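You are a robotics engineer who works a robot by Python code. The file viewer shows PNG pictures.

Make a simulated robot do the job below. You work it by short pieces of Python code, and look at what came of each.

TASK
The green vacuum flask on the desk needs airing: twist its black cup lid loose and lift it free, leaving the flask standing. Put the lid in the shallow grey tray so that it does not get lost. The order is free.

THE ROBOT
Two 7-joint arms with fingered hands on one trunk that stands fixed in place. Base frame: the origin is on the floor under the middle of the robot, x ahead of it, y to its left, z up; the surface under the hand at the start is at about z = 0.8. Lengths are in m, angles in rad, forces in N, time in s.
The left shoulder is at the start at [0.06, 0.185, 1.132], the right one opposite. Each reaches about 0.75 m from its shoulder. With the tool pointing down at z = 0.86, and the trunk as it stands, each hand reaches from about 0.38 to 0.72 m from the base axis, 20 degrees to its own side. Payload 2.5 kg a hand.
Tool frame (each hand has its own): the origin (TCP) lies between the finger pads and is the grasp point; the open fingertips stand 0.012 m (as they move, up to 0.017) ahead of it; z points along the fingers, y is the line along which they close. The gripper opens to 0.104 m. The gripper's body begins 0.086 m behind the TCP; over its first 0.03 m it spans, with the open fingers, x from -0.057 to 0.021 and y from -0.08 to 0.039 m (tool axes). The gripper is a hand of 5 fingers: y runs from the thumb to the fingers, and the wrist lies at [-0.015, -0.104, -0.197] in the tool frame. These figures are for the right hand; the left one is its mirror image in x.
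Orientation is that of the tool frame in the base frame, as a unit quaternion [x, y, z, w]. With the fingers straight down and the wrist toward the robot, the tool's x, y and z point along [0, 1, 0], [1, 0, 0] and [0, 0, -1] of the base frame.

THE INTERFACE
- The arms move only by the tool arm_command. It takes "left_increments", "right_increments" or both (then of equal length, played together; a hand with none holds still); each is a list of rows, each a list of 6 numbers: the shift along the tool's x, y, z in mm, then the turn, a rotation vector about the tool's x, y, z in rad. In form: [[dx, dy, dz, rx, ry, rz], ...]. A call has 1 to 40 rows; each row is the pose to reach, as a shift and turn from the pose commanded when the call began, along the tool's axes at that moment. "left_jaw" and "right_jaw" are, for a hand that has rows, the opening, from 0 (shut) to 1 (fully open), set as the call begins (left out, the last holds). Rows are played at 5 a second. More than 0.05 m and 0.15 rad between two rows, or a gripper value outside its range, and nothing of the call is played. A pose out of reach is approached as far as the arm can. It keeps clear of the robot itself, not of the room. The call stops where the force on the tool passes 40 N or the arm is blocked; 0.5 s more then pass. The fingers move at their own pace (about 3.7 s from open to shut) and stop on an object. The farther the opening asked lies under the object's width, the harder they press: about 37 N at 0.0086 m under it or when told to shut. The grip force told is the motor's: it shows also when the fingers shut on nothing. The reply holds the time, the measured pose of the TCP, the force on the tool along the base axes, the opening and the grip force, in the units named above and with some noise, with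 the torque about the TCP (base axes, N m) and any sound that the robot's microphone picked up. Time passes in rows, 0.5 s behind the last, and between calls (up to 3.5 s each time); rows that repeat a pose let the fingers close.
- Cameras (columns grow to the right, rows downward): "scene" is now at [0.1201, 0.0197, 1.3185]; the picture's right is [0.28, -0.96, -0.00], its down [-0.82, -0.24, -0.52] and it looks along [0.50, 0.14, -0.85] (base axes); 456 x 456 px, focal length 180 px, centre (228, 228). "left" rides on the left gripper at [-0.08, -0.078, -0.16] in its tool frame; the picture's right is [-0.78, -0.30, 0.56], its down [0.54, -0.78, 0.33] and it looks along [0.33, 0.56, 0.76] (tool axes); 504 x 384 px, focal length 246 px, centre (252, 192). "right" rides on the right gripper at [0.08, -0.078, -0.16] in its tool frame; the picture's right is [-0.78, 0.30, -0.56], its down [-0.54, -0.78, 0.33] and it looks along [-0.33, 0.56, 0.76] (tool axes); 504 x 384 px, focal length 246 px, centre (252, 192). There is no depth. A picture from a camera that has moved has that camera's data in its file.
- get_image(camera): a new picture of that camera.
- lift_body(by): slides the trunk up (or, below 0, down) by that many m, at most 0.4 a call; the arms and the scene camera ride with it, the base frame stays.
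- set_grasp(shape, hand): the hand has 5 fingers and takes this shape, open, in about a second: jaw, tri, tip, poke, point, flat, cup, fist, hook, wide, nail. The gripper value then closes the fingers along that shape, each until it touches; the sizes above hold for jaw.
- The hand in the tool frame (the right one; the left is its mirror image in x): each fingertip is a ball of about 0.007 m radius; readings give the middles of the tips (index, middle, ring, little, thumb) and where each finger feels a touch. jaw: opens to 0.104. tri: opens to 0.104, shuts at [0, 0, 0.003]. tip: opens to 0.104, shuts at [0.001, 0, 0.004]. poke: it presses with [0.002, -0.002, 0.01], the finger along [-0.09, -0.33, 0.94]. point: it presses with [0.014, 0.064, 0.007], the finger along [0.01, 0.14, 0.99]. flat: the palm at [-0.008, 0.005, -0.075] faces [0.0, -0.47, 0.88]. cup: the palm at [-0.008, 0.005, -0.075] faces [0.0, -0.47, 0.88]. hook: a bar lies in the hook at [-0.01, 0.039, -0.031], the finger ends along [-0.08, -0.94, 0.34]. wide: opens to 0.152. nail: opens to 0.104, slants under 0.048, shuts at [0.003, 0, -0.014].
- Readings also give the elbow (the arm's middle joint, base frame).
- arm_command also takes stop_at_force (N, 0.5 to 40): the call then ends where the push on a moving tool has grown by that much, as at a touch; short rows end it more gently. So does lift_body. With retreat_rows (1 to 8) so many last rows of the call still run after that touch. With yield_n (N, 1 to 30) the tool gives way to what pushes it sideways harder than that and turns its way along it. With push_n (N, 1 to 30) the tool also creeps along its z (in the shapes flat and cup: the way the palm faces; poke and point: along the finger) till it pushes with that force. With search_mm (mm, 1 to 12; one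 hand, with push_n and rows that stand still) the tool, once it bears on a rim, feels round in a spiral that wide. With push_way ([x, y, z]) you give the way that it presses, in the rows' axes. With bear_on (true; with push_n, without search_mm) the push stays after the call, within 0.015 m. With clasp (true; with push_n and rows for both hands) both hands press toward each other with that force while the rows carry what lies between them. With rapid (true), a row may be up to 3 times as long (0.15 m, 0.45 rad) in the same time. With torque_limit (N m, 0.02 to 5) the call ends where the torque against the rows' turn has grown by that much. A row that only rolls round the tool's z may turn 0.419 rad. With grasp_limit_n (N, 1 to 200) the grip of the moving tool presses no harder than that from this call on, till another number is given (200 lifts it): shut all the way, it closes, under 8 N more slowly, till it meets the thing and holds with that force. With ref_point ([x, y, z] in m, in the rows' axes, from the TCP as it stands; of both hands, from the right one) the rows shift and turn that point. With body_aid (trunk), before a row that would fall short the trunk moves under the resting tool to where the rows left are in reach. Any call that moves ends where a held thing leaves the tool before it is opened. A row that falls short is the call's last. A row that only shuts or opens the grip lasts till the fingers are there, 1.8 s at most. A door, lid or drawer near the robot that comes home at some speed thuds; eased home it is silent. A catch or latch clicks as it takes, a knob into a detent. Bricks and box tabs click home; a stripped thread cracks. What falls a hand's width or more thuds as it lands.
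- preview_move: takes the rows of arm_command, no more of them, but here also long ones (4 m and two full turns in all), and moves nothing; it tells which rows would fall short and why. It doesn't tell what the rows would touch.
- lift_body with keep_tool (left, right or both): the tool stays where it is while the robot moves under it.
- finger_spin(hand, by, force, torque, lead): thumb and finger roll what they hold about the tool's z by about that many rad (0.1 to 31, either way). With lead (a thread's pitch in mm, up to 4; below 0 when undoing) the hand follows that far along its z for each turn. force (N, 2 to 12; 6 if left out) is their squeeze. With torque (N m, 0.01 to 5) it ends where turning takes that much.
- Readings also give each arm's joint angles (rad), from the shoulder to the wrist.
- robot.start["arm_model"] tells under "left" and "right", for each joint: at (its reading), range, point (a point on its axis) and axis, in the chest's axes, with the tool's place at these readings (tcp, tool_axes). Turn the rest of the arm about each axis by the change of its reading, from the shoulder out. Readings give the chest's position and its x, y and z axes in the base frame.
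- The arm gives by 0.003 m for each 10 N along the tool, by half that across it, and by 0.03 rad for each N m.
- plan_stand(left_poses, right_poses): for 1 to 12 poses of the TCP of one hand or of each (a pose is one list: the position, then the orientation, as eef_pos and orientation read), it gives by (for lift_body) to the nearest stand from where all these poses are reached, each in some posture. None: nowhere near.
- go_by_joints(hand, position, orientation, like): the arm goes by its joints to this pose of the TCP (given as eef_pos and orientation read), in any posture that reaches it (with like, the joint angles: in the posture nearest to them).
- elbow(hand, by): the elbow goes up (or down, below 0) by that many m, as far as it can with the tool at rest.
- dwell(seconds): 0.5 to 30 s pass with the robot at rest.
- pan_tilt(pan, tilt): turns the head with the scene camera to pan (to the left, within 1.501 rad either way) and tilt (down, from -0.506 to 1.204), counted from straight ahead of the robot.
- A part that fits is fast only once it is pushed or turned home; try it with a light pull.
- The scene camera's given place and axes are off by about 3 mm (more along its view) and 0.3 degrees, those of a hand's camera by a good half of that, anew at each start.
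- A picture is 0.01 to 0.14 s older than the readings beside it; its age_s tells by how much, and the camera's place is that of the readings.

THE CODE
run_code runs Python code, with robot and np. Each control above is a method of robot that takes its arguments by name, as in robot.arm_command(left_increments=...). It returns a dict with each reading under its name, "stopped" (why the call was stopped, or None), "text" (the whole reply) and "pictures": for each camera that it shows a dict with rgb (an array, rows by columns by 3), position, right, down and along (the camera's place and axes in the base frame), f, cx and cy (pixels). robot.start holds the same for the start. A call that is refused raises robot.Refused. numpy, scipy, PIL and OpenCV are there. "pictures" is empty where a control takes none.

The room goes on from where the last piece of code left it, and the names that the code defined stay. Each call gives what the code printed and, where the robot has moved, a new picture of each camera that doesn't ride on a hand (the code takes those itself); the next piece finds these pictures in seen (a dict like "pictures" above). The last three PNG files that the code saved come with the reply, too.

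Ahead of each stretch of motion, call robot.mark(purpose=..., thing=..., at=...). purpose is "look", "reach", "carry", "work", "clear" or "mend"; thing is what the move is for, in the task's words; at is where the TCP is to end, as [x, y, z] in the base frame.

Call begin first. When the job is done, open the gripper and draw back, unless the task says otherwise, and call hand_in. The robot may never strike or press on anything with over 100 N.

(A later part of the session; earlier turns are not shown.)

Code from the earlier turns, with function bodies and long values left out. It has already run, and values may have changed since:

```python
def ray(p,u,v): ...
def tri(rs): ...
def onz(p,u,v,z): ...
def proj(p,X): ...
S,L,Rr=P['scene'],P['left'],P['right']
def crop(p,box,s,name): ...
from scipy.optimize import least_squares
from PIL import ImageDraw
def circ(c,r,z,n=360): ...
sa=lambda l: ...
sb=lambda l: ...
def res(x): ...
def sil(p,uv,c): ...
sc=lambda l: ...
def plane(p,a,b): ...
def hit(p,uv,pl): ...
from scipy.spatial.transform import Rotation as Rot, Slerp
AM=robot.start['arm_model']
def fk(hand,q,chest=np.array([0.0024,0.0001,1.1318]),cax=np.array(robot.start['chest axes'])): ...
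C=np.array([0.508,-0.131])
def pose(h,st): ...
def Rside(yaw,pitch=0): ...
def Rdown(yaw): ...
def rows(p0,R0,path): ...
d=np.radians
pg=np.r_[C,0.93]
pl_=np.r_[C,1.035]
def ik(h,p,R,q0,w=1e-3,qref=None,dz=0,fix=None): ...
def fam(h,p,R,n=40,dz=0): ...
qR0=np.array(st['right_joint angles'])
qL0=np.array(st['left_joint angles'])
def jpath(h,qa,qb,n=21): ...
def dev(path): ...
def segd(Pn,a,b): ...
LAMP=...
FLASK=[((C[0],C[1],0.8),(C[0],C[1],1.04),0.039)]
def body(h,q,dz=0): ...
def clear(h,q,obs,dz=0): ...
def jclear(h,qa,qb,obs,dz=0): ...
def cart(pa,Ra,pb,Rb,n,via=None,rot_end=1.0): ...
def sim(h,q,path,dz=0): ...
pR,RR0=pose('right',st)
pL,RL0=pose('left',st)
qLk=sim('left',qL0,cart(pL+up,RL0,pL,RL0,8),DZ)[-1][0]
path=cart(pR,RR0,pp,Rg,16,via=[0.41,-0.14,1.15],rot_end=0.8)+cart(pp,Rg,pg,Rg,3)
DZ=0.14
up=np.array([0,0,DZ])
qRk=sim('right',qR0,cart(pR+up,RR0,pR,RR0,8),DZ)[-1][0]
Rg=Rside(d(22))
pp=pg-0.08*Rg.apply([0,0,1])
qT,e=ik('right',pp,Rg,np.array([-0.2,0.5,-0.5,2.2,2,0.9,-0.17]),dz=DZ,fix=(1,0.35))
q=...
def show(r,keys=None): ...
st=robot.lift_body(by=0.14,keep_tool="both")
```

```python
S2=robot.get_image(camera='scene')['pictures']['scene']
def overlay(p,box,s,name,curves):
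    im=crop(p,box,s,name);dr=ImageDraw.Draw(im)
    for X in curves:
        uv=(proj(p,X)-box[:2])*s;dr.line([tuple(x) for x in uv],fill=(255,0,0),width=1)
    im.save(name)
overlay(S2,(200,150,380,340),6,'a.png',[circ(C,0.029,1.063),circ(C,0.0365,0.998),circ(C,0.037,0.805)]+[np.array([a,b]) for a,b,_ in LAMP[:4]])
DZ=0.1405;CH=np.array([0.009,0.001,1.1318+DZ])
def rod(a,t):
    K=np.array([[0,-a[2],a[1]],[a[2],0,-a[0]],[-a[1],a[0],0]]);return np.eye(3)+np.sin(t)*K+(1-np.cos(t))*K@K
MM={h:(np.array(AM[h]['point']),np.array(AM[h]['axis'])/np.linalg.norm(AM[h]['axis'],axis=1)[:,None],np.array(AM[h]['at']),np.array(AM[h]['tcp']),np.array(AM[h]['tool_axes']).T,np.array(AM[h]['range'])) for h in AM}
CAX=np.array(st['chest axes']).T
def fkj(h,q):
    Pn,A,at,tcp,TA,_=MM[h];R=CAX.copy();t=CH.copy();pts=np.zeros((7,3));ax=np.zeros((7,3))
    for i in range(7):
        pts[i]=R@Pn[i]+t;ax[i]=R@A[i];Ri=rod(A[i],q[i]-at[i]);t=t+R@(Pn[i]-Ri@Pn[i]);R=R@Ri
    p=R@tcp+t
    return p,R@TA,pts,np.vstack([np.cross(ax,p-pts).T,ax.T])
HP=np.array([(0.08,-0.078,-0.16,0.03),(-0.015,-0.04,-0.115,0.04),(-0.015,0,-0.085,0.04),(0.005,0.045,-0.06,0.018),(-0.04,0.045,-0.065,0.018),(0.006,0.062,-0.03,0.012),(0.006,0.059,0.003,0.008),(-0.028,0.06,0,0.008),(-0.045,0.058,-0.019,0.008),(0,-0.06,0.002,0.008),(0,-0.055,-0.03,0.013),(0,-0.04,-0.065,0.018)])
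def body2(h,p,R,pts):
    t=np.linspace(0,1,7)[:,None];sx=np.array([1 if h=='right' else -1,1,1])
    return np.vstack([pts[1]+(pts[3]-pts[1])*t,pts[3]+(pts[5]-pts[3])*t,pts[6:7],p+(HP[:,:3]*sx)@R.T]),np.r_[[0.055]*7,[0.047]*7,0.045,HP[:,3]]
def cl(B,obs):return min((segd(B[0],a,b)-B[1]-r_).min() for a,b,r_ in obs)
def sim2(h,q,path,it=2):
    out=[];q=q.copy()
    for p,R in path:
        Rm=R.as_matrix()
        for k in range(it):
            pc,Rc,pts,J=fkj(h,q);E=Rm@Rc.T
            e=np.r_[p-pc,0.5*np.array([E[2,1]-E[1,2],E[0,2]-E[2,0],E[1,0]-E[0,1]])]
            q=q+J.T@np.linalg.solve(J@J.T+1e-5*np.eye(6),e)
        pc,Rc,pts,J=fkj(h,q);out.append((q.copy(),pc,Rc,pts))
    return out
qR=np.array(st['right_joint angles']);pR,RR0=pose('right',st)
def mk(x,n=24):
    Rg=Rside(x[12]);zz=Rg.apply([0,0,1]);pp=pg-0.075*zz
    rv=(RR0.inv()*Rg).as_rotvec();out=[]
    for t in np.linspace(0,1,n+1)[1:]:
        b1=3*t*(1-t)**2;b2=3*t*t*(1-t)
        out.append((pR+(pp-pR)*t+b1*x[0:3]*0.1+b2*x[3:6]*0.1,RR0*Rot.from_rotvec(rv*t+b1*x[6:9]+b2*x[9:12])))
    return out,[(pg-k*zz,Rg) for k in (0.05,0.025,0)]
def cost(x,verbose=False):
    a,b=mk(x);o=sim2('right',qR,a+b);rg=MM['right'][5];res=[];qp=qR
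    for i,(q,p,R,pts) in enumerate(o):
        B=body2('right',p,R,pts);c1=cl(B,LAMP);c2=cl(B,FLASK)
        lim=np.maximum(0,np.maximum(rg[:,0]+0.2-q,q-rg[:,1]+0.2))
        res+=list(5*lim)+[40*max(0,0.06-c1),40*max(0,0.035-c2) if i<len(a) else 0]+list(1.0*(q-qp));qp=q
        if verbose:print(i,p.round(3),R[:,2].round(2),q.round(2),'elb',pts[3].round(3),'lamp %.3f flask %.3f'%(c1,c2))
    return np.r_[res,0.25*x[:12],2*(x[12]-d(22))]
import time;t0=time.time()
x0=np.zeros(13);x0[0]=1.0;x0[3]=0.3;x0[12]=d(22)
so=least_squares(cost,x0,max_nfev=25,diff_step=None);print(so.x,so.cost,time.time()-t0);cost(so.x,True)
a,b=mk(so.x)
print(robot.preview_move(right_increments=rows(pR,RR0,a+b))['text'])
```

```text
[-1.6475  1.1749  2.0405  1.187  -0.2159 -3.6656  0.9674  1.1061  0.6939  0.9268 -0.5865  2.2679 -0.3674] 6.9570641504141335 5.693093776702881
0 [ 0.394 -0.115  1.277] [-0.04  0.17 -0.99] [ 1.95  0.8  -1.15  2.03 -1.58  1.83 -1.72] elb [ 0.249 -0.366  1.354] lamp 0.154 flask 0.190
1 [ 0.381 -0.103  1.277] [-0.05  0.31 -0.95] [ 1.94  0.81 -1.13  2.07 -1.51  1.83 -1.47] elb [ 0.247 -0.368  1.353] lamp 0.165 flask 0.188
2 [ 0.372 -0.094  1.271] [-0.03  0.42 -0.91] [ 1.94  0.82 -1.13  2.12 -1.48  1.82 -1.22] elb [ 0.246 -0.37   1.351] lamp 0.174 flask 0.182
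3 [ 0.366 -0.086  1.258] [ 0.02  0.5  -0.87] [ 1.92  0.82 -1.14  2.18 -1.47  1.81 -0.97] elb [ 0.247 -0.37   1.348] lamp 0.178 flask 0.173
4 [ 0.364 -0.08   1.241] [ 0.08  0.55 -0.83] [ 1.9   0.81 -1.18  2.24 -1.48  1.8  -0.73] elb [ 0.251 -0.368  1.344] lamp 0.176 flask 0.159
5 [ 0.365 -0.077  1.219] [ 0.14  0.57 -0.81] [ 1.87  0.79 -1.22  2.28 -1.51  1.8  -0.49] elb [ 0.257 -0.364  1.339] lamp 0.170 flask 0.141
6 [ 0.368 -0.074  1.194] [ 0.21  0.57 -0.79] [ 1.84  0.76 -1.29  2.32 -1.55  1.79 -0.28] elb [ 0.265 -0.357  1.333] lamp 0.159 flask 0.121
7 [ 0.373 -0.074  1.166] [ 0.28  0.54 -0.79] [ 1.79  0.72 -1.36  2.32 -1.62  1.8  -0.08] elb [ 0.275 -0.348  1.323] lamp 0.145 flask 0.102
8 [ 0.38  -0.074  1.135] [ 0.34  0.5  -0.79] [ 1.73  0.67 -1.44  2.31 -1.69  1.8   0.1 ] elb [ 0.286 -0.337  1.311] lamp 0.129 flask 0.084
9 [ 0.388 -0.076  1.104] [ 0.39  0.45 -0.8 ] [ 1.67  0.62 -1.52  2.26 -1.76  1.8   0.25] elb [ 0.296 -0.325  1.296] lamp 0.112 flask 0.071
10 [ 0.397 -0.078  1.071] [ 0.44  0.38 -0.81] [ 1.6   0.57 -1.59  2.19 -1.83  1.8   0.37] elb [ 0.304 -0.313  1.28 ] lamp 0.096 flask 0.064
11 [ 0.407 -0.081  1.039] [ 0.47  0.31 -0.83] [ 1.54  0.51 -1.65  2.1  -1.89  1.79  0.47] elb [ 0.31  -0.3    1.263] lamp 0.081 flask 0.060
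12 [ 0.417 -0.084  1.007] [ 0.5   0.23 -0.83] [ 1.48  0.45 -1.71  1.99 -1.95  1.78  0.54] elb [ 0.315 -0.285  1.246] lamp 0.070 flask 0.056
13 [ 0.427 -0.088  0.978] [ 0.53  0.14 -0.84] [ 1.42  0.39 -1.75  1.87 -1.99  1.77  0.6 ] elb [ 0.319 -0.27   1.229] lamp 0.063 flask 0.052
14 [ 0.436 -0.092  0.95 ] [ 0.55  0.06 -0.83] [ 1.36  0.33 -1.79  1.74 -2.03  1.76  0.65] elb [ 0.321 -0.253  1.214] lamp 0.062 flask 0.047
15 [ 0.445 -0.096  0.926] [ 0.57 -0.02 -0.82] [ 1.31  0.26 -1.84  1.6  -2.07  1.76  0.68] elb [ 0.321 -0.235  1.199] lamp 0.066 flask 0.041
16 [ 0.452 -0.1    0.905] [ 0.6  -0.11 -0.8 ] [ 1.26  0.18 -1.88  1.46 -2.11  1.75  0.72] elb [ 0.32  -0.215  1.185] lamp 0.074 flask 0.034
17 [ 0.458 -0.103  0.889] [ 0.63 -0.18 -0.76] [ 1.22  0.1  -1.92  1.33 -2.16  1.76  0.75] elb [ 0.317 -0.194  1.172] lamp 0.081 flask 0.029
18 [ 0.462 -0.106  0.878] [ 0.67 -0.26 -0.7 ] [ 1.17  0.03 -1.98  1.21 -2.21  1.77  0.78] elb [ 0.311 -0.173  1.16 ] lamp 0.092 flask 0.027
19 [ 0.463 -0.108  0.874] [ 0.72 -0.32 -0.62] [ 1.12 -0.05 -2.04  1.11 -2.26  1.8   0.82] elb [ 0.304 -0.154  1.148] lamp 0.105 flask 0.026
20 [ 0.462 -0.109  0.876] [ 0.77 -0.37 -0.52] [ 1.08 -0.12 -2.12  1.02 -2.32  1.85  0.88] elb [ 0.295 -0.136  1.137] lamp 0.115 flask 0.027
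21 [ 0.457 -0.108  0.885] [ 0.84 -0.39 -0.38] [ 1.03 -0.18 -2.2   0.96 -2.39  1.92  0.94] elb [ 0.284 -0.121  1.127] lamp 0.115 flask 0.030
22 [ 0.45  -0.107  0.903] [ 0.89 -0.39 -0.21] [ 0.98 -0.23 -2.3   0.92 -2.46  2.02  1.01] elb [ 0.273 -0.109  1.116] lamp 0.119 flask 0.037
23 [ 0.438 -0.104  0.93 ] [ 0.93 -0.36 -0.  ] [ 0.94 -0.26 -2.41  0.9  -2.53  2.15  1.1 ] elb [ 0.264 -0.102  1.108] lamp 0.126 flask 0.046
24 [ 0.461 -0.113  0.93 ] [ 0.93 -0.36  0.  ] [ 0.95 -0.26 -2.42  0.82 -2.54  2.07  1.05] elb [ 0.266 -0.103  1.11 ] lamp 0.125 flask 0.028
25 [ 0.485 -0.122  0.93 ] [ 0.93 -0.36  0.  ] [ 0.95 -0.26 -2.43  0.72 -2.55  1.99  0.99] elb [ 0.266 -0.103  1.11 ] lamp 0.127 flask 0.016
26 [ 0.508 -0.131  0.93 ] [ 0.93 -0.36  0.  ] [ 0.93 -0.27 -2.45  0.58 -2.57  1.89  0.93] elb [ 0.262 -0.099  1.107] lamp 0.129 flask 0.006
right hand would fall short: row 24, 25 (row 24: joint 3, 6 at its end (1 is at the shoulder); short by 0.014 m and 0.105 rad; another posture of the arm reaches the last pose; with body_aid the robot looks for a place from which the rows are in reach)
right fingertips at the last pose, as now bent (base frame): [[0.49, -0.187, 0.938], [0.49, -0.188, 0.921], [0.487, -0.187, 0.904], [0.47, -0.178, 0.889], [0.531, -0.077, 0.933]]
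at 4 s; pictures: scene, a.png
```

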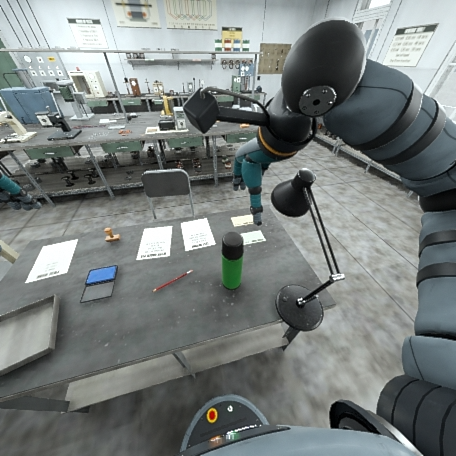

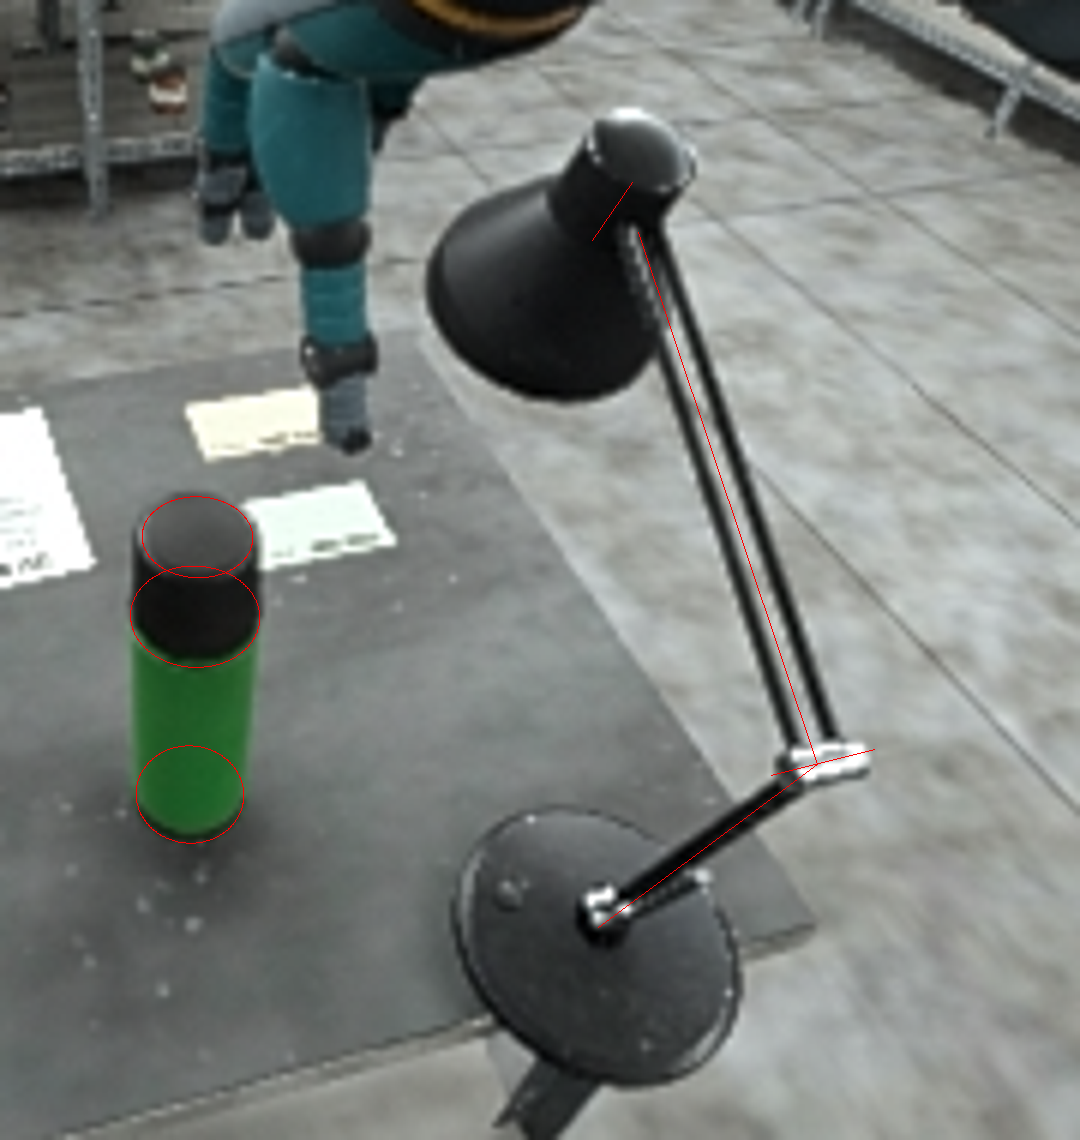

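```python
TORSO=[((0.03,-0.03,0.7),(0.03,-0.03,1.28),0.105),((0.03,0.03,0.7),(0.03,0.03,1.28),0.105),((0.05,0,1.47),(0.05,0,1.47),0.11)]
qL=np.array(st['left_joint angles'])
BL=body2('left',*fkj('left',qL)[:3]);LEFTARM=[(p,p,r_) for p,r_ in zip(BL[0][[13,15,17,21,24]],BL[1][[13,15,17,21,24]])]
YAW=d(25);Rg=Rside(YAW);zz=Rg.apply([0,0,1]);pp=pg-0.07*zz
def mk(x,n=12):
    qv=x[:7];pv_,Rv,_,_=fkj('right',qv);Rv=Rot.from_matrix(Rv);rv=(Rv.inv()*Rg).as_rotvec();out=[]
    for t in np.linspace(0,1,n+1)[1:]:
        b=2*t*(1-t);out.append((pv_+(pp-pv_)*t+b*x[7:10]*0.1,Rv*Rot.from_rotvec(rv*t+b*x[10:13])))
    return qv,pv_,Rv,out,[(pg-k*zz,Rg) for k in (0.035,0)]
def cost(x,verbose=False):
    qv,pv_,Rv,a,b=mk(x)
    o=[(q,)+fkj('right',q)[:3] for q in [qR+(qv-qR)*t for t in np.linspace(0,1,13)[1:]]]+sim2('right',qv,a+b)
    rg=MM['right'][5];res=[];qp=qR;pq=pR
    for i,(q,p,R,pts) in enumerate(o):
        B=body2('right',p,R,pts);c1=cl(B,LAMP);c2=cl(B,FLASK);c3=cl((B[0][6:],B[1][6:]),TORSO);c4=cl(B,LEFTARM)
        lim=np.maximum(0,np.maximum(rg[:,0]+0.15-q,q-rg[:,1]+0.15))
        res+=list(5*lim)+[40*max(0,0.055-c1),40*max(0,0.04-c2) if i<len(o)-2 else 0,40*max(0,0.05-c3),40*max(0,0.06-c4)]+list(0.6*(q-qp))+list(8*(p-pq));qp=q;pq=p
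        if verbose:print(i,p.round(3),R[:,2].round(2),q.round(2),'elb',pts[3].round(3),'lamp %.3f flask %.3f torso %.3f left %.3f'%(c1,c2,c3,c4))
    return np.r_[res,0.2*x[7:],5*max(0,qv[5]+0.35)]
sols=[]
for q0 in [[0.2,0.9,-0.7,2.3,-1.7,-0.5,-2.5],[-0.2,0.7,-0.5,2.2,-1.7,-0.6,-2.6],[-0.3,0.8,-0.8,1.9,-1.6,-0.6,-2.5]]:
    so=least_squares(cost,np.r_[q0,np.zeros(6)],max_nfev=40);print(so.x,so.cost);sols.append(so)
so=min(sols,key=lambda s:s.cost);cost(so.x,True);print(dev(jpath('right',qR,so.x[:7])))
```

```text
[ 0.4691  1.345  -1.0103  2.3973 -1.6022 -0.3418 -2.7308 -0.4773 -0.2124  0.0503 -0.4065  0.1298  0.0065] 0.6723311175276846
[ 0.3979  1.3295 -0.9479  2.3997 -1.6139 -0.3426 -2.7724 -0.4626 -0.263  -0.0548 -0.3595  0.1067  0.0482] 0.6767188528593846
[ 0.8311  1.3603 -1.4097  2.3913 -1.4944 -0.343  -2.8074 -0.5045 -0.1919 -0.0531 -0.3164  0.2142  0.3258] 0.6558711851507703
0 [ 0.416 -0.11   1.242] [-0.04  0.08 -1.  ] [ 1.85  0.85 -1.21  2.05 -1.65  1.63 -2.05] elb [ 0.248 -0.375  1.333] lamp 0.151 flask 0.153 torso 0.155 left 0.207
1 [ 0.415 -0.09   1.215] [-0.08  0.17 -0.98] [ 1.76  0.89 -1.23  2.08 -1.64  1.45 -2.11] elb [ 0.244 -0.383  1.313] lamp 0.157 flask 0.126 torso 0.160 left 0.215
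2 [ 0.41  -0.07   1.192] [-0.11  0.26 -0.96] [ 1.67  0.94 -1.25  2.11 -1.63  1.27 -2.18] elb [ 0.238 -0.392  1.295] lamp 0.148 flask 0.110 torso 0.164 left 0.226
3 [ 0.403 -0.053  1.173] [-0.14  0.36 -0.92] [ 1.57  0.99 -1.27  2.14 -1.61  1.09 -2.25] elb [ 0.23  -0.4    1.279] lamp 0.139 flask 0.103 torso 0.168 left 0.240
4 [ 0.394 -0.038  1.159] [-0.17  0.45 -0.88] [ 1.48  1.03 -1.28  2.17 -1.6   0.91 -2.32] elb [ 0.22  -0.407  1.264] lamp 0.126 flask 0.101 torso 0.161 left 0.257
5 [ 0.385 -0.026  1.149] [-0.18  0.55 -0.82] [ 1.39  1.08 -1.3   2.2  -1.58  0.73 -2.39] elb [ 0.208 -0.414  1.251] lamp 0.112 flask 0.104 torso 0.153 left 0.275
6 [ 0.376 -0.017  1.143] [-0.18  0.64 -0.75] [ 1.3   1.13 -1.32  2.23 -1.57  0.55 -2.46] elb [ 0.195 -0.42   1.241] lamp 0.100 flask 0.109 torso 0.145 left 0.275
7 [ 0.369 -0.013  1.141] [-0.16  0.73 -0.67] [ 1.2   1.17 -1.34  2.27 -1.55  0.38 -2.53] elb [ 0.181 -0.426  1.233] lamp 0.089 flask 0.107 torso 0.138 left 0.272
8 [ 0.364 -0.012  1.14 ] [-0.12  0.8  -0.58] [ 1.11  1.22 -1.36  2.3  -1.54  0.2  -2.6 ] elb [ 0.167 -0.432  1.227] lamp 0.076 flask 0.105 torso 0.131 left 0.274
9 [ 0.361 -0.017  1.141] [-0.05  0.86 -0.5 ] [ 1.02  1.27 -1.37  2.33 -1.52  0.02 -2.67] elb [ 0.152 -0.437  1.223] lamp 0.064 flask 0.102 torso 0.124 left 0.282
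10 [ 0.36  -0.026  1.142] [ 0.03  0.91 -0.42] [ 0.92  1.31 -1.39  2.36 -1.51 -0.16 -2.74] elb [ 0.137 -0.441  1.222] lamp 0.054 flask 0.098 torso 0.116 left 0.295
11 [ 0.36  -0.041  1.143] [ 0.13  0.93 -0.35] [ 0.83  1.36 -1.41  2.39 -1.49 -0.34 -2.81] elb [ 0.123 -0.445  1.224] lamp 0.052 flask 0.096 torso 0.109 left 0.308
12 [ 0.359 -0.054  1.124] [ 0.23  0.94 -0.25] [ 0.71  1.35 -1.48  2.39 -1.48 -0.57 -2.85] elb [ 0.118 -0.444  1.213] lamp 0.053 flask 0.073 torso 0.102 left 0.339
13 [ 0.36  -0.066  1.106] [ 0.34  0.93 -0.17] [ 0.61  1.3  -1.53  2.36 -1.49 -0.77 -2.85] elb [ 0.118 -0.44   1.198] lamp 0.062 flask 0.057 torso 0.095 left 0.369
14 [ 0.362 -0.078  1.088] [ 0.43  0.89 -0.11] [ 0.53  1.24 -1.56  2.31 -1.49 -0.94 -2.84] elb [ 0.119 -0.433  1.18 ] lamp 0.075 flask 0.049 torso 0.091 left 0.386
15 [ 0.366 -0.089  1.07 ] [ 0.52  0.85 -0.06] [ 0.46  1.17 -1.58  2.26 -1.47 -1.08 -2.82] elb [ 0.12  -0.425  1.161] lamp 0.083 flask 0.042 torso 0.080 left 0.396
16 [ 0.371 -0.1    1.052] [ 0.6   0.8  -0.02] [ 0.41  1.1  -1.58  2.2  -1.45 -1.19 -2.79] elb [ 0.121 -0.416  1.143] lamp 0.091 flask 0.040 torso 0.068 left 0.406
17 [ 0.377 -0.11   1.034] [0.67 0.74 0.01] [ 0.37  1.03 -1.57  2.13 -1.41 -1.28 -2.76] elb [ 0.121 -0.406  1.127] lamp 0.094 flask 0.040 torso 0.059 left 0.417
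18 [ 0.385 -0.12   1.016] [0.73 0.68 0.02] [ 0.34  0.97 -1.55  2.06 -1.37 -1.34 -2.73] elb [ 0.122 -0.396  1.112] lamp 0.097 flask 0.040 torso 0.053 left 0.428
19 [ 0.394 -0.129  0.999] [0.78 0.62 0.03] [ 0.32  0.91 -1.53  1.99 -1.33 -1.39 -2.7 ] elb [ 0.123 -0.385  1.1  ] lamp 0.098 flask 0.040 torso 0.050 left 0.441
20 [ 0.404 -0.138  0.981] [0.83 0.56 0.03] [ 0.31  0.85 -1.51  1.91 -1.29 -1.42 -2.66] elb [ 0.125 -0.375  1.089] lamp 0.097 flask 0.040 torso 0.051 left 0.441
21 [ 0.416 -0.146  0.964] [0.86 0.51 0.02] [ 0.31  0.8  -1.49  1.82 -1.25 -1.44 -2.64] elb [ 0.128 -0.364  1.079] lamp 0.090 flask 0.040 torso 0.055 left 0.441
22 [ 0.43  -0.154  0.947] [0.89 0.46 0.01] [ 0.31  0.74 -1.46  1.72 -1.21 -1.44 -2.61] elb [ 0.133 -0.353  1.071] lamp 0.076 flask 0.041 torso 0.063 left 0.441
23 [ 0.445 -0.161  0.93 ] [ 0.91  0.42 -0.  ] [ 0.32  0.69 -1.44  1.62 -1.18 -1.44 -2.59] elb [ 0.138 -0.34   1.063] lamp 0.064 flask 0.042 torso 0.074 left 0.441
24 [ 0.476 -0.146  0.93 ] [ 0.91  0.42 -0.  ] [ 0.38  0.61 -1.42  1.53 -1.14 -1.38 -2.61] elb [ 0.155 -0.323  1.058] lamp 0.075 flask 0.020 torso 0.095 left 0.441
25 [ 0.508 -0.131  0.93 ] [ 0.91  0.42 -0.  ] [ 0.44  0.52 -1.4   1.42 -1.1  -1.32 -2.61] elb [ 0.173 -0.303  1.054] lamp 0.060 flask 0.006 torso 0.113 left 0.441
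0.03158023175047248
at 4 s; pictures: none, as the robot has not moved
```

```python
def cost(x,verbose=False):
    qv,pv_,Rv,a,b=mk(x)
    o=[(q,)+fkj('right',q)[:3] for q in [qR+(qv-qR)*t for t in np.linspace(0,1,13)[1:]]]+sim2('right',qv,a+b)
    rg=MM['right'][5];res=[];qp=qR;pq=pR
    for i,(q,p,R,pts) in enumerate(o):
        B=body2('right',p,R,pts);c1=cl(B,LAMP);c2=cl(B,FLASK);c3=cl((B[0][6:],B[1][6:]),TORSO);c4=cl(B,LEFTARM)
        lim=np.maximum(0,np.maximum(rg[:,0]+0.15-q,q-rg[:,1]+0.15))
        res+=list(5*lim)+[40*max(0,0.08-c1) if i<20 else 40*max(0,0.08-cl((B[0][:13],B[1][:13]),LAMP)),40*max(0,0.04-c2) if i<len(o)-2 else 0,40*max(0,0.05-c3),40*max(0,0.06-c4)]+list(0.6*(q-qp))+list(8*(p-pq));qp=q;pq=p
        if verbose:print(i,p.round(3),R[:,2].round(2),q.round(2),'elb',pts[3].round(3),'lamp %.3f flask %.3f torso %.3f left %.3f'%(c1,c2,c3,c4))
    return np.r_[res,0.2*x[7:],5*max(0,qv[5]+0.4)]
sols2=[least_squares(cost,s_.x,max_nfev=40) for s_ in sols]
print([s_.cost for s_ in sols2])
so=min(sols2,key=lambda s:s.cost);cost(so.x,True);print(so.x,dev(jpath('right',qR,so.x[:7])))
qv,pv_,Rv,a,b=mk(so.x)
for sg in [-1,1]:
    q=qv.copy();nprev=None
    for k in range(1,13):
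        n=np.linalg.svd(fkj('right',q)[3])[2][-1]
        n=n*(np.sign(n[0])*sg if nprev is None else np.sign(n@nprev));nprev=n
        q=sim2('right',q+0.1*n,[(pv_,Rv)],3)[0][0]
        if k%4==0:print(sg*k,q.round(2),fkj('right',q)[2][3],jclear('right',qR,q,LAMP,DZ),jclear('right',qR,q,FLASK,DZ))
```

```text
[np.float64(1.3174487051910293), np.float64(1.3188261749860706), np.float64(1.327958256246518)]
0 [ 0.414 -0.103  1.248] [-0.03  0.09 -1.  ] [ 1.85  0.84 -1.19  2.05 -1.65  1.63 -2.04] elb [ 0.25  -0.373  1.333] lamp 0.161 flask 0.160 torso 0.149 left 0.205
1 [ 0.412 -0.076  1.227] [-0.05  0.19 -0.98] [ 1.75  0.87 -1.19  2.08 -1.64  1.45 -2.11] elb [ 0.249 -0.38   1.314] lamp 0.155 flask 0.143 torso 0.147 left 0.210
2 [ 0.405 -0.051  1.212] [-0.08  0.3  -0.95] [ 1.66  0.91 -1.18  2.12 -1.62  1.26 -2.18] elb [ 0.245 -0.386  1.295] lamp 0.143 flask 0.140 torso 0.146 left 0.219
3 [ 0.396 -0.029  1.202] [-0.11  0.41 -0.91] [ 1.56  0.94 -1.18  2.15 -1.6   1.08 -2.25] elb [ 0.239 -0.392  1.278] lamp 0.133 flask 0.145 torso 0.145 left 0.231
4 [ 0.386 -0.01   1.197] [-0.13  0.52 -0.85] [ 1.46  0.98 -1.17  2.19 -1.59  0.89 -2.32] elb [ 0.231 -0.399  1.262] lamp 0.123 flask 0.155 torso 0.145 left 0.233
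5 [0.376 0.005 1.198] [-0.15  0.62 -0.77] [ 1.37  1.01 -1.17  2.22 -1.57  0.71 -2.38] elb [ 0.222 -0.404  1.248] lamp 0.115 flask 0.169 torso 0.140 left 0.222
6 [0.368 0.016 1.202] [-0.15  0.72 -0.68] [ 1.27  1.05 -1.16  2.26 -1.56  0.53 -2.45] elb [ 0.211 -0.41   1.236] lamp 0.108 flask 0.175 torso 0.132 left 0.210
7 [0.361 0.021 1.21 ] [-0.13  0.81 -0.58] [ 1.18  1.09 -1.16  2.29 -1.54  0.34 -2.52] elb [ 0.2   -0.415  1.225] lamp 0.101 flask 0.177 torso 0.124 left 0.203
8 [0.356 0.021 1.219] [-0.1   0.88 -0.46] [ 1.08  1.12 -1.15  2.33 -1.52  0.16 -2.59] elb [ 0.187 -0.42   1.216] lamp 0.093 flask 0.179 torso 0.117 left 0.196
9 [0.355 0.016 1.23 ] [-0.05  0.94 -0.34] [ 0.98  1.16 -1.15  2.37 -1.51 -0.02 -2.66] elb [ 0.174 -0.425  1.21 ] lamp 0.086 flask 0.179 torso 0.110 left 0.194
10 [0.355 0.005 1.24 ] [ 0.03  0.97 -0.23] [ 0.89  1.19 -1.15  2.4  -1.49 -0.21 -2.73] elb [ 0.161 -0.429  1.205] lamp 0.079 flask 0.180 torso 0.104 left 0.200
11 [ 0.358 -0.011  1.249] [ 0.12  0.99 -0.12] [ 0.79  1.23 -1.14  2.44 -1.48 -0.39 -2.79] elb [ 0.148 -0.433  1.202] lamp 0.075 flask 0.180 torso 0.099 left 0.215
12 [ 0.358 -0.03   1.218] [ 0.23  0.97 -0.02] [ 0.63  1.25 -1.21  2.46 -1.49 -0.61 -2.85] elb [ 0.132 -0.435  1.192] lamp 0.068 flask 0.149 torso 0.090 left 0.258
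13 [ 0.359 -0.048  1.188] [0.34 0.94 0.05] [ 0.49  1.22 -1.28  2.44 -1.53 -0.8  -2.85] elb [ 0.122 -0.432  1.178] lamp 0.071 flask 0.119 torso 0.084 left 0.300
14 [ 0.362 -0.065  1.159] [0.44 0.89 0.09] [ 0.39  1.18 -1.32  2.39 -1.55 -0.96 -2.84] elb [ 0.116 -0.427  1.162] lamp 0.078 flask 0.089 torso 0.080 left 0.340
15 [ 0.366 -0.08   1.131] [0.53 0.84 0.12] [ 0.31  1.12 -1.35  2.33 -1.55 -1.08 -2.82] elb [ 0.111 -0.42   1.146] lamp 0.087 flask 0.065 torso 0.071 left 0.359
16 [ 0.371 -0.095  1.103] [0.61 0.78 0.14] [ 0.26  1.07 -1.36  2.27 -1.53 -1.18 -2.79] elb [ 0.107 -0.412  1.13 ] lamp 0.096 flask 0.051 torso 0.060 left 0.375
17 [ 0.378 -0.108  1.076] [0.68 0.72 0.14] [ 0.22  1.01 -1.36  2.19 -1.49 -1.25 -2.76] elb [ 0.104 -0.403  1.116] lamp 0.095 flask 0.040 torso 0.052 left 0.391
18 [ 0.385 -0.12   1.05 ] [0.74 0.66 0.13] [ 0.19  0.95 -1.35  2.12 -1.45 -1.31 -2.73] elb [ 0.103 -0.393  1.104] lamp 0.097 flask 0.039 torso 0.048 left 0.408
19 [ 0.395 -0.13   1.024] [0.79 0.6  0.11] [ 0.18  0.9  -1.34  2.03 -1.4  -1.34 -2.7 ] elb [ 0.103 -0.384  1.092] lamp 0.102 flask 0.040 torso 0.047 left 0.426
20 [ 0.405 -0.14   1.   ] [0.83 0.55 0.09] [ 0.17  0.84 -1.32  1.95 -1.36 -1.36 -2.68] elb [ 0.104 -0.373  1.082] lamp 0.097 flask 0.042 torso 0.050 left 0.441
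21 [ 0.417 -0.148  0.976] [0.86 0.5  0.06] [ 0.18  0.79 -1.31  1.85 -1.32 -1.36 -2.65] elb [ 0.107 -0.362  1.072] lamp 0.093 flask 0.042 torso 0.055 left 0.441
22 [ 0.43  -0.155  0.952] [0.89 0.46 0.03] [ 0.19  0.73 -1.29  1.74 -1.28 -1.36 -2.64] elb [ 0.111 -0.35   1.063] lamp 0.079 flask 0.042 torso 0.063 left 0.441
23 [ 0.445 -0.161  0.93 ] [ 0.91  0.42 -0.  ] [ 0.21  0.67 -1.28  1.62 -1.26 -1.35 -2.62] elb [ 0.118 -0.337  1.055] lamp 0.064 flask 0.042 torso 0.074 left 0.441
24 [ 0.476 -0.146  0.93 ] [ 0.91  0.42 -0.  ] [ 0.28  0.59 -1.27  1.53 -1.22 -1.29 -2.64] elb [ 0.136 -0.319  1.048] lamp 0.085 flask 0.020 torso 0.093 left 0.441
25 [ 0.508 -0.131  0.93 ] [ 0.91  0.42 -0.  ] [ 0.35  0.5  -1.25  1.42 -1.19 -1.24 -2.65] elb [ 0.155 -0.299  1.044] lamp 0.080 flask 0.006 torso 0.107 left 0.441
[ 0.7902  1.2273 -1.1408  2.4352 -1.4769 -0.3891 -2.7936 -0.4746 -0.4347 -0.2676 -0.381   0.158   0.396 ] 0.059292513232457135
-4 [ 0.54  1.17 -0.86  2.44 -1.48 -0.28 -2.83] [ 0.138  -0.4273  1.1764] 0.07179542128979807 0.14017307839984935
-8 [ 0.32  1.06 -0.6   2.44 -1.45 -0.13 -2.91] [ 0.1258 -0.4149  1.1432] 0.06537823519766364 0.14133433299014614
-12 [ 0.24  0.99 -0.49  2.44 -1.23 -0.04 -3.15] [ 0.1193 -0.4052  1.1247] 0.0602546970182085 0.14292120365505326
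4 [ 1.05  1.25 -1.43  2.44 -1.47 -0.48 -2.77] [ 0.1564 -0.435   1.2235] 0.07903766337591339 0.1392341531323141
8 [ 1.32  1.25 -1.71  2.44 -1.46 -0.57 -2.75] [ 0.1645 -0.435   1.2434] 0.08265973654820932 0.139416375734883
12 [ 1.58  1.23 -2.    2.44 -1.45 -0.66 -2.73] [ 0.1734 -0.4329  1.2646] 0.08632255183841553 0.14015836854034133
at 4 s; pictures: none, as the robot has not moved
```

```python
xs=0.4*min(sols,key=lambda s:s.cost).x+0.6*so.x
qv,pv_,Rv,a,b=mk(xs)
print(qv,pv_,jclear('right',qR,qv,LAMP,DZ))
robot.mark(purpose="reach",thing="green vacuum flask",at=[0.508,-0.131,0.93])
try:
    st=robot.go_by_joints(hand='right',position=pv_.tolist(),orientation=Rv.as_quat().tolist(),like=qv.tolist());show(st)
except robot.Refused as e:print('refused',e)
```

```text
[ 0.8065  1.2805 -1.2484  2.4177 -1.4839 -0.3707 -2.7991] [ 0.3618 -0.02    1.2063] 0.06765514788980251
refused it found no way there; nothing moved
at 4 s; pictures: scene
```

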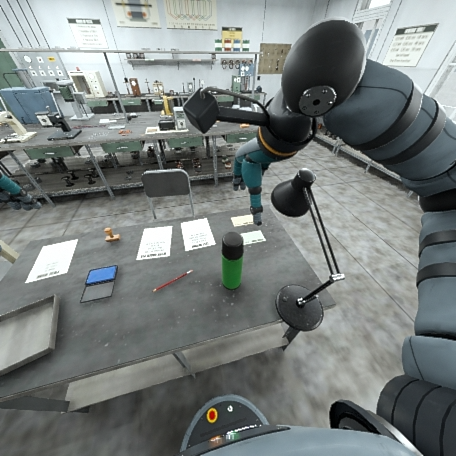

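```python
def jp(h,qa,qb,n):
    out=[]
    for t in np.linspace(0,1,n+1)[1:]:
        p,R,_,_=fkj(h,qa+(qb-qa)*t);out.append((p,Rot.from_matrix(R)))
    return out
for x in [xs,so.x]+[s_.x for s_ in sols]:
    qv,pv_,Rv,a,b=mk(x)
    path=jp('right',qR,qv,20)+a+b
    print(robot.preview_move(right_increments=rows(pR,RR0,path))['text'].split('\n')[0])
    o=sim2('right',qR,path,it=3);print(o[19][0],o[-1][0])
```

```text
every row is in reach
[ 0.1138  1.0153 -0.4353  2.4176 -1.9976  0.0253 -2.4106] [-0.1175  0.0109 -0.2577  1.4187 -2.0698 -0.538  -2.5979]
every row is in reach
[ 0.1877  0.9298 -0.4203  2.4352 -1.9784  0.0338 -2.4218] [-0.1145  0.022  -0.2718  1.4187 -2.047  -0.5487 -2.6089]
every row is in reach
[ 0.4574  1.3433 -0.9976  2.3973 -1.6036 -0.3386 -2.7304] [ 0.2295  0.4573 -1.0547  1.4188 -1.3144 -1.1233 -2.6932]
every row is in reach
[ 0.0204  1.2005 -0.5082  2.3997 -1.7465 -0.1653 -2.6949] [-0.0057  0.2536 -0.6014  1.4187 -1.6518 -0.8081 -2.7267]
every row is in reach
[-0.0435  1.125  -0.4077  2.3912 -1.871   0.0226 -2.5521] [-0.101   0.0656 -0.3281  1.4187 -1.9618 -0.5924 -2.6463]
at 4 s; pictures: scene
```

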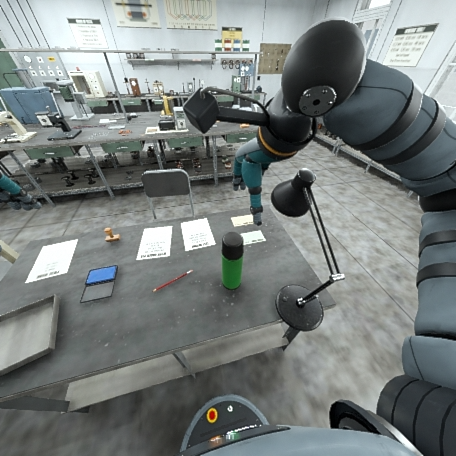

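```python
def fine(p0,R0,path,k=5):
    out=[]
    for p,R in path:
        out+=cart(p0,R0,p,R,k);p0,R0=p,R
    return out
def sim3(h,q,path,lam=1e-4,wr=1.0,it=3):
    out=[];q=q.copy();W=np.r_[1,1,1,wr,wr,wr];rg=MM[h][5]
    for p,R in path:
        Rm=R.as_matrix()
        for k in range(it):
            pc,Rc,pts,J=fkj(h,q);E=Rm@Rc.T
            e=W*np.r_[p-pc,0.5*np.array([E[2,1]-E[1,2],E[0,2]-E[2,0],E[1,0]-E[0,1]])];J=W[:,None]*J
            q=np.clip(q+J.T@np.linalg.solve(J@J.T+lam*np.eye(6),e),rg[:,0],rg[:,1])
        pc,Rc,pts,J=fkj(h,q);out.append((q.copy(),pc,Rc,pts))
    return out
cands=[xs,so.x]+[s_.x for s_ in sols]
for j,x in enumerate(cands):
    qv,pv_,Rv,a,b=mk(x);path=fine(pR,RR0,jp('right',qR,qv,20)+a+b,4)
    for lam in [1e-5,1e-3,1e-2]:
        o=sim3('right',qR,path,lam);Bs=[body2('right',*k[1:]) for k in o]
        c1=[cl(B,LAMP) for B in Bs]
        print(j,lam,'lamp %.3f at %d flask %.3f'%(min(c1),np.argmin(c1)//4,min(cl(B,FLASK) for B in Bs[:-8])),o[79][0].round(2),o[-1][0].round(2))
qv,pv_,Rv,a,b=mk(xs);path=fine(pR,RR0,jp('right',qR,qv,20)+a+b,4)
for i,(q,p,R,pts) in enumerate(sim3('right',qR,path,1e-4)[3::4]):
    B=body2('right',p,R,pts);print(i,p.round(3),q.round(2),pts[3].round(3),'%.3f %.3f'%(cl(B,LAMP),cl(B,FLASK)))
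```

```text
0 1e-05 lamp 0.060 at 19 flask 0.037 [ 0.11  1.01 -0.43  2.42 -1.94  0.03 -2.47] [-0.11  0.04 -0.3   1.42 -2.   -0.57 -2.63]
0 0.001 lamp 0.060 at 20 flask 0.037 [ 0.66  1.26 -1.09  2.42 -1.49 -0.32 -2.81] [ 0.3   0.49 -1.17  1.42 -1.24 -1.19 -2.67]
0 0.01 lamp 0.060 at 20 flask 0.037 [ 0.66  1.27 -1.09  2.41 -1.51 -0.32 -2.79] [ 0.3   0.49 -1.17  1.42 -1.24 -1.19 -2.67]
1 1e-05 lamp 0.064 at 19 flask 0.038 [ 0.19  0.93 -0.42  2.44 -1.94  0.04 -2.46] [-0.11  0.05 -0.31  1.42 -1.99 -0.58 -2.63]
1 0.001 lamp 0.064 at 31 flask 0.038 [ 0.67  1.2  -1.01  2.44 -1.48 -0.34 -2.81] [ 0.27  0.48 -1.13  1.42 -1.27 -1.17 -2.68]
1 0.01 lamp 0.064 at 31 flask 0.038 [ 0.66  1.21 -1.    2.43 -1.5  -0.34 -2.79] [ 0.27  0.48 -1.13  1.42 -1.27 -1.17 -2.68]
2 1e-05 lamp 0.050 at 20 flask 0.039 [ 0.2   1.29 -0.71  2.4  -1.65 -0.25 -2.71] [ 0.09  0.36 -0.81  1.42 -1.48 -0.96 -2.73]
2 0.001 lamp 0.050 at 20 flask 0.039 [ 0.63  1.36 -1.19  2.4  -1.59 -0.38 -2.73] [ 0.32  0.5  -1.21  1.42 -1.22 -1.21 -2.66]
2 0.01 lamp 0.050 at 20 flask 0.039 [ 0.64  1.36 -1.2   2.4  -1.59 -0.39 -2.73] [ 0.33  0.5  -1.22  1.42 -1.21 -1.22 -2.66]
3 1e-05 lamp 0.051 at 18 flask 0.038 [ 0.08  1.23 -0.58  2.4  -1.7  -0.2  -2.73] [ 0.03  0.3  -0.69  1.42 -1.58 -0.87 -2.73]
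3 0.001 lamp 0.051 at 20 flask 0.038 [ 0.6   1.36 -1.17  2.4  -1.59 -0.4  -2.78] [ 0.31  0.49 -1.19  1.42 -1.23 -1.2  -2.67]
3 0.01 lamp 0.051 at 20 flask 0.038 [ 0.63  1.36 -1.2   2.4  -1.59 -0.4  -2.77] [ 0.32  0.5  -1.21  1.42 -1.22 -1.22 -2.66]
4 1e-05 lamp 0.050 at 19 flask 0.039 [-0.04  1.13 -0.41  2.39 -1.96  0.02 -2.46] [-0.11  0.04 -0.29  1.42 -2.02 -0.56 -2.62]
4 0.001 lamp 0.051 at 20 flask 0.039 [ 0.66  1.35 -1.22  2.39 -1.5  -0.3  -2.82] [ 0.34  0.5  -1.24  1.42 -1.2  -1.23 -2.65]
4 0.01 lamp 0.050 at 20 flask 0.039 [ 0.66  1.35 -1.22  2.39 -1.52 -0.3  -2.79] [ 0.34  0.5  -1.24  1.42 -1.2  -1.24 -2.66]
0 [ 0.414 -0.116  1.256] [ 1.88  0.82 -1.18  2.03 -1.66  1.71 -2.02] [ 0.251 -0.37   1.339] 0.153 0.169
1 [ 0.415 -0.101  1.24 ] [ 1.81  0.84 -1.17  2.05 -1.66  1.61 -2.06] [ 0.251 -0.374  1.326] 0.159 0.152
2 [ 0.414 -0.086  1.226] [ 1.74  0.86 -1.16  2.07 -1.65  1.51 -2.1 ] [ 0.25  -0.378  1.312] 0.152 0.139
3 [ 0.411 -0.072  1.214] [ 1.67  0.89 -1.15  2.09 -1.65  1.41 -2.14] [ 0.249 -0.382  1.299] 0.143 0.131
4 [ 0.407 -0.059  1.204] [ 1.61  0.91 -1.14  2.11 -1.64  1.31 -2.18] [ 0.246 -0.386  1.287] 0.135 0.128
5 [ 0.403 -0.046  1.195] [ 1.54  0.93 -1.13  2.14 -1.63  1.2  -2.23] [ 0.242 -0.39   1.275] 0.128 0.128
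6 [ 0.397 -0.035  1.188] [ 1.47  0.95 -1.12  2.16 -1.63  1.1  -2.27] [ 0.237 -0.394  1.264] 0.122 0.128
7 [ 0.392 -0.024  1.183] [ 1.4   0.97 -1.11  2.18 -1.62  0.99 -2.31] [ 0.231 -0.398  1.253] 0.115 0.132
8 [ 0.386 -0.015  1.18 ] [ 1.34  0.99 -1.11  2.2  -1.61  0.89 -2.35] [ 0.225 -0.401  1.244] 0.109 0.137
9 [ 0.381 -0.007  1.178] [ 1.27  1.02 -1.1   2.22 -1.6   0.78 -2.39] [ 0.218 -0.405  1.235] 0.105 0.143
10 [0.375 0.    1.178] [ 1.21  1.04 -1.09  2.24 -1.59  0.68 -2.43] [ 0.211 -0.409  1.227] 0.102 0.149
11 [0.371 0.005 1.179] [ 1.14  1.06 -1.09  2.26 -1.58  0.57 -2.47] [ 0.202 -0.412  1.22 ] 0.097 0.151
12 [0.367 0.008 1.181] [ 1.08  1.09 -1.08  2.28 -1.58  0.46 -2.51] [ 0.194 -0.416  1.214] 0.092 0.152
13 [0.364 0.01  1.184] [ 1.01  1.11 -1.08  2.3  -1.57  0.35 -2.55] [ 0.185 -0.419  1.209] 0.088 0.152
14 [0.361 0.009 1.187] [ 0.95  1.14 -1.08  2.32 -1.56  0.24 -2.59] [ 0.177 -0.422  1.205] 0.083 0.152
15 [0.36  0.007 1.191] [ 0.89  1.16 -1.08  2.34 -1.56  0.13 -2.62] [ 0.168 -0.425  1.202] 0.078 0.151
16 [0.359 0.003 1.195] [ 0.82  1.18 -1.07  2.36 -1.63  0.02 -2.58] [ 0.158 -0.428  1.199] 0.073 0.151
17 [ 0.359 -0.003  1.199] [ 0.52  1.14 -0.78  2.38 -1.76  0.03 -2.53] [ 0.14  -0.424  1.17 ] 0.064 0.151
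18 [ 0.36  -0.01   1.203] [ 0.29  1.08 -0.58  2.4  -1.85  0.03 -2.5 ] [ 0.121 -0.418  1.146] 0.060 0.150
19 [ 0.362 -0.02   1.206] [ 0.11  1.01 -0.43  2.42 -1.91  0.03 -2.5 ] [ 0.1   -0.409  1.124] 0.061 0.148
20 [ 0.361 -0.037  1.18 ] [-0.19  0.86 -0.29  2.43 -1.98 -0.01 -2.54] [ 0.05  -0.386  1.092] 0.066 0.118
21 [ 0.362 -0.053  1.155] [-0.36  0.77 -0.27  2.4  -2.   -0.12 -2.58] [ 0.013 -0.369  1.081] 0.076 0.091
22 [ 0.364 -0.068  1.13 ] [-0.46  0.69 -0.28  2.36 -2.02 -0.22 -2.59] [-0.012 -0.353  1.075] 0.089 0.067
23 [ 0.368 -0.082  1.106] [-0.52  0.62 -0.31  2.3  -2.02 -0.31 -2.59] [-0.03  -0.336  1.069] 0.096 0.053
24 [ 0.373 -0.095  1.082] [-0.55  0.54 -0.32  2.23 -2.02 -0.38 -2.59] [-0.041 -0.319  1.063] 0.099 0.041
25 [ 0.379 -0.107  1.059] [-0.56  0.47 -0.33  2.16 -2.01 -0.43 -2.59] [-0.048 -0.302  1.056] 0.098 0.037
26 [ 0.386 -0.118  1.036] [-0.55  0.41 -0.33  2.09 -2.   -0.47 -2.59] [-0.05  -0.285  1.049] 0.100 0.038
27 [ 0.395 -0.129  1.014] [-0.53  0.34 -0.33  2.01 -1.98 -0.51 -2.59] [-0.048 -0.27   1.041] 0.102 0.039
28 [ 0.406 -0.138  0.992] [-0.49  0.29 -0.33  1.93 -1.97 -0.53 -2.59] [-0.041 -0.256  1.034] 0.098 0.040
29 [ 0.417 -0.147  0.971] [-0.45  0.24 -0.32  1.83 -1.97 -0.56 -2.59] [-0.032 -0.244  1.027] 0.094 0.041
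30 [ 0.43  -0.154  0.95 ] [-0.39  0.21 -0.32  1.73 -1.97 -0.59 -2.59] [-0.018 -0.234  1.02 ] 0.078 0.041
31 [ 0.445 -0.161  0.93 ] [-0.32  0.18 -0.32  1.62 -1.98 -0.62 -2.58] [-0.002 -0.226  1.013] 0.064 0.042
32 [ 0.476 -0.146  0.93 ] [-0.22  0.12 -0.32  1.53 -1.97 -0.6  -2.62] [ 0.026 -0.21   1.006] 0.085 0.020
33 [ 0.508 -0.131  0.93 ] [-0.1   0.06 -0.32  1.42 -1.97 -0.59 -2.64] [ 0.057 -0.195  1.002] 0.108 0.006
at 4 s; pictures: none, as the robot has not moved
```

```python
def steps(p0,R0,path):
    m=[0,0]
    for p,R in path:
        m=[max(m[0],np.linalg.norm(p-p0)),max(m[1],(R0.inv()*R).magnitude())];p0,R0=p,R
    return m
CMD={'right':pose('right',st),'left':pose('left',st)}
def play(h,path,**kw):
    global st
    p0,R0=CMD[h]
    st=robot.arm_command(**{h+'_increments':rows(p0,R0,path)},**kw)
    CMD[h]=(np.array(path[-1][0]),path[-1][1]) if st['stopped'] is None else pose(h,st)
    pm,Rm=pose(h,st);print('err',pm-path[-1][0],(path[-1][1].inv()*Rm).as_rotvec())
    return st
qv,pv_,Rv,a,b=mk(xs);path=jp('right',qR,qv,16)
print(steps(pR,RR0,path))
robot.mark(purpose="reach",thing="green vacuum flask",at=[0.508,-0.131,0.93])
show(play('right',path))
```

```text
[np.float64(0.02622522087701399), 0.12960554272166586]
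err [-0.0005 -0.0015  0.0025] [-0.0006  0.0047 -0.006 ]
stopped: None
time_s: 8.2
left_eef_pos: [0.4562, 0.2879, 1.2607]
left_orientation: [0.707, 0.708, -0.001, 0.0]
left_wrist_force: [-0.3, -0.1, 0.0]
left_ft_torque: [0.0, -0.01, 0.01]
left_width: 0.1036
left_grip_force: 0.2
left_shape: jaw
left_fingertips: [[-0.006, 0.058, 0.0029], [0.012, 0.0579, 0.0038], [0.0278, 0.0605, -0.0001], [0.043, 0.057, -0.018], [-0.0005, -0.0593, 0.0024]]
left_joint angles: [-0.288, 2.129, 0.62, 1.77, 1.834, -1.14, 0.545]
left_elbow: [0.1191, 0.4089, 1.4154]
right_eef_pos: [0.3613, -0.0215, 1.2088]
right_orientation: [0.378, 0.679, 0.585, -0.231]
right_wrist_force: [-0.1, -0.4, -0.7]
right_ft_torque: [-0.03, 0.03, 0.0]
right_width: 0.1036
right_grip_force: 0.0
right_shape: jaw
right_fingertips: [[0.0055, 0.0582, 0.004], [-0.0113, 0.0591, 0.0034], [-0.0278, 0.0587, 0.0008], [-0.043, 0.0566, -0.0196], [-0.0006, -0.0584, 0.0013]]
right_joint angles: [0.405, 1.201, -0.785, 2.41, -1.546, -0.208, -2.782]
right_elbow: [0.1168, -0.4352, 1.1733]
right joints allow a turn about the tool's z of: [0.0, 0.0]
trunk travel left (down, up): [-0.827, 0.023]
chest position: [0.0038, 0.001, 1.272]
chest axes: [[1.0, 0.0, -0.0026], [0.0, 1.0, -0.0003], [0.0026, 0.0003, 1.0]]
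head pan, tilt: [-0.25, 0.752]
at 8 s; pictures: scene
```

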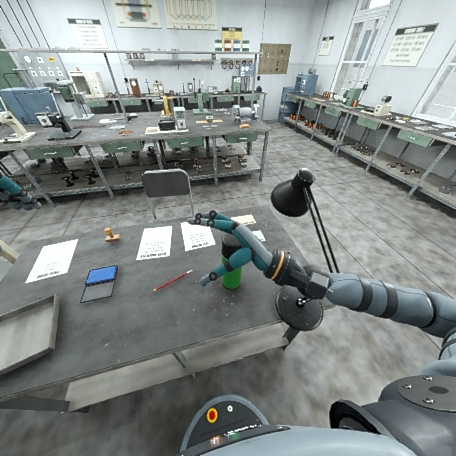

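```python
qR=np.array(st['right_joint angles'])
o=sim3('right',qR,fine(*CMD['right'],a,3),1e-4);Bs=[body2('right',*k[1:]) for k in o]
m1,m2=min(cl(B,LAMP) for B in Bs),min(cl(B,FLASK) for B in Bs);print(m1,m2,o[-1][0],steps(*CMD['right'],a))
t=robot.preview_move(right_increments=rows(*CMD['right'],a+b))['text'];print(t)
if t.startswith('every') and m1>0.045:
    show(play('right',a))
    R3=robot.get_image(camera='right')['pictures']['right'];S3=robot.get_image(camera='scene')['pictures']['scene']
    cs=[circ(C,0.029,1.063),circ(C,0.0365,0.998),circ(C,0.037,0.93),circ(C,0.037,0.805)]
    overlay(R3,(0,0,504,384),2,'a.png',cs);overlay(S3,(170,200,350,380),6,'b.png',cs)
```

```text
0.0602522977197526 0.03671777249522729 [-0.0384  0.562  -0.9064  1.6169 -1.4593 -1.1105 -2.6747] [np.float64(0.03083161024874986), 0.18295785595663774]
every row is in reach
right fingertips at the last pose, as now bent (base frame): [[0.535, -0.183, 0.938], [0.536, -0.183, 0.921], [0.533, -0.185, 0.904], [0.515, -0.191, 0.889], [0.484, -0.077, 0.932]]
Traceback (most recent call last):
  File "code20", line 7, in <module>
    show(play('right',a))
         ~~~~^^^^^^^^^^^
  File "code19", line 11, in play
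    st=robot.arm_command(**{h+'_increments':rows(p0,R0,path)},**kw)
Refused: row 1 steps farther than a row can; nothing moved
at 8 s; pictures: scene
```

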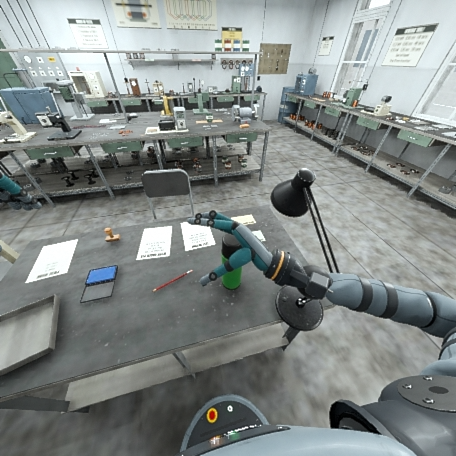

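```python
qv,pv_,Rv,a,b=mk(xs,16);print(steps(*CMD['right'],a))
show(play('right',a))
R3=robot.get_image(camera='right')['pictures']['right'];S3=robot.get_image(camera='scene')['pictures']['scene']
cs=[circ(C,0.029,1.063),circ(C,0.0365,0.998),circ(C,0.037,0.93),circ(C,0.037,0.805)]
overlay(R3,(0,0,504,384),2,'a.png',cs);overlay(S3,(170,200,350,380),6,'b.png',cs)
```

```text
[np.float64(0.02321403652787995), 0.13857689982064333]
err [-0.0011 -0.001   0.0032] [-0.0002  0.0103  0.0006]
stopped: None
time_s: 11.8
left_eef_pos: [0.4566, 0.2885, 1.2604]
left_orientation: [0.707, 0.708, -0.001, 0.0]
left_wrist_force: [-0.4, 0.2, -0.1]
left_ft_torque: [-0.02, 0.0, 0.02]
left_width: 0.1036
left_grip_force: 0.0
left_shape: jaw
left_fingertips: [[-0.006, 0.058, 0.0029], [0.012, 0.0579, 0.0038], [0.0278, 0.0605, -0.0001], [0.043, 0.057, -0.018], [-0.0005, -0.0593, 0.0024]]
left_joint angles: [-0.29, 2.129, 0.62, 1.772, 1.833, -1.138, 0.545]
left_elbow: [0.1191, 0.4089, 1.4154]
right_eef_pos: [0.4435, -0.1616, 0.9332]
right_orientation: [0.687, 0.152, 0.694, -0.154]
right_wrist_force: [-0.4, 0.2, -0.2]
right_ft_torque: [0.01, 0.0, 0.0]
right_width: 0.1036
right_grip_force: 0.1
right_shape: jaw
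right_fingertips: [[0.0055, 0.0582, 0.004], [-0.0113, 0.0591, 0.0034], [-0.0278, 0.0587, 0.0008], [-0.043, 0.0566, -0.0196], [-0.0006, -0.0584, 0.0013]]
right_joint angles: [-0.04, 0.559, -0.894, 1.616, -1.471, -1.105, -2.665]
right_elbow: [0.0657, -0.314, 1.0352]
right joints allow a turn about the tool's z of: [2.094, -1.571]
trunk travel left (down, up): [-0.827, 0.023]
chest position: [0.0041, 0.001, 1.2726]
chest axes: [[1.0, 0.0, -0.0027], [0.0, 1.0, -0.0008], [0.0027, 0.0008, 1.0]]
head pan, tilt: [-0.25, 0.752]
at 12 s; pictures: scene, a.png, b.png
```

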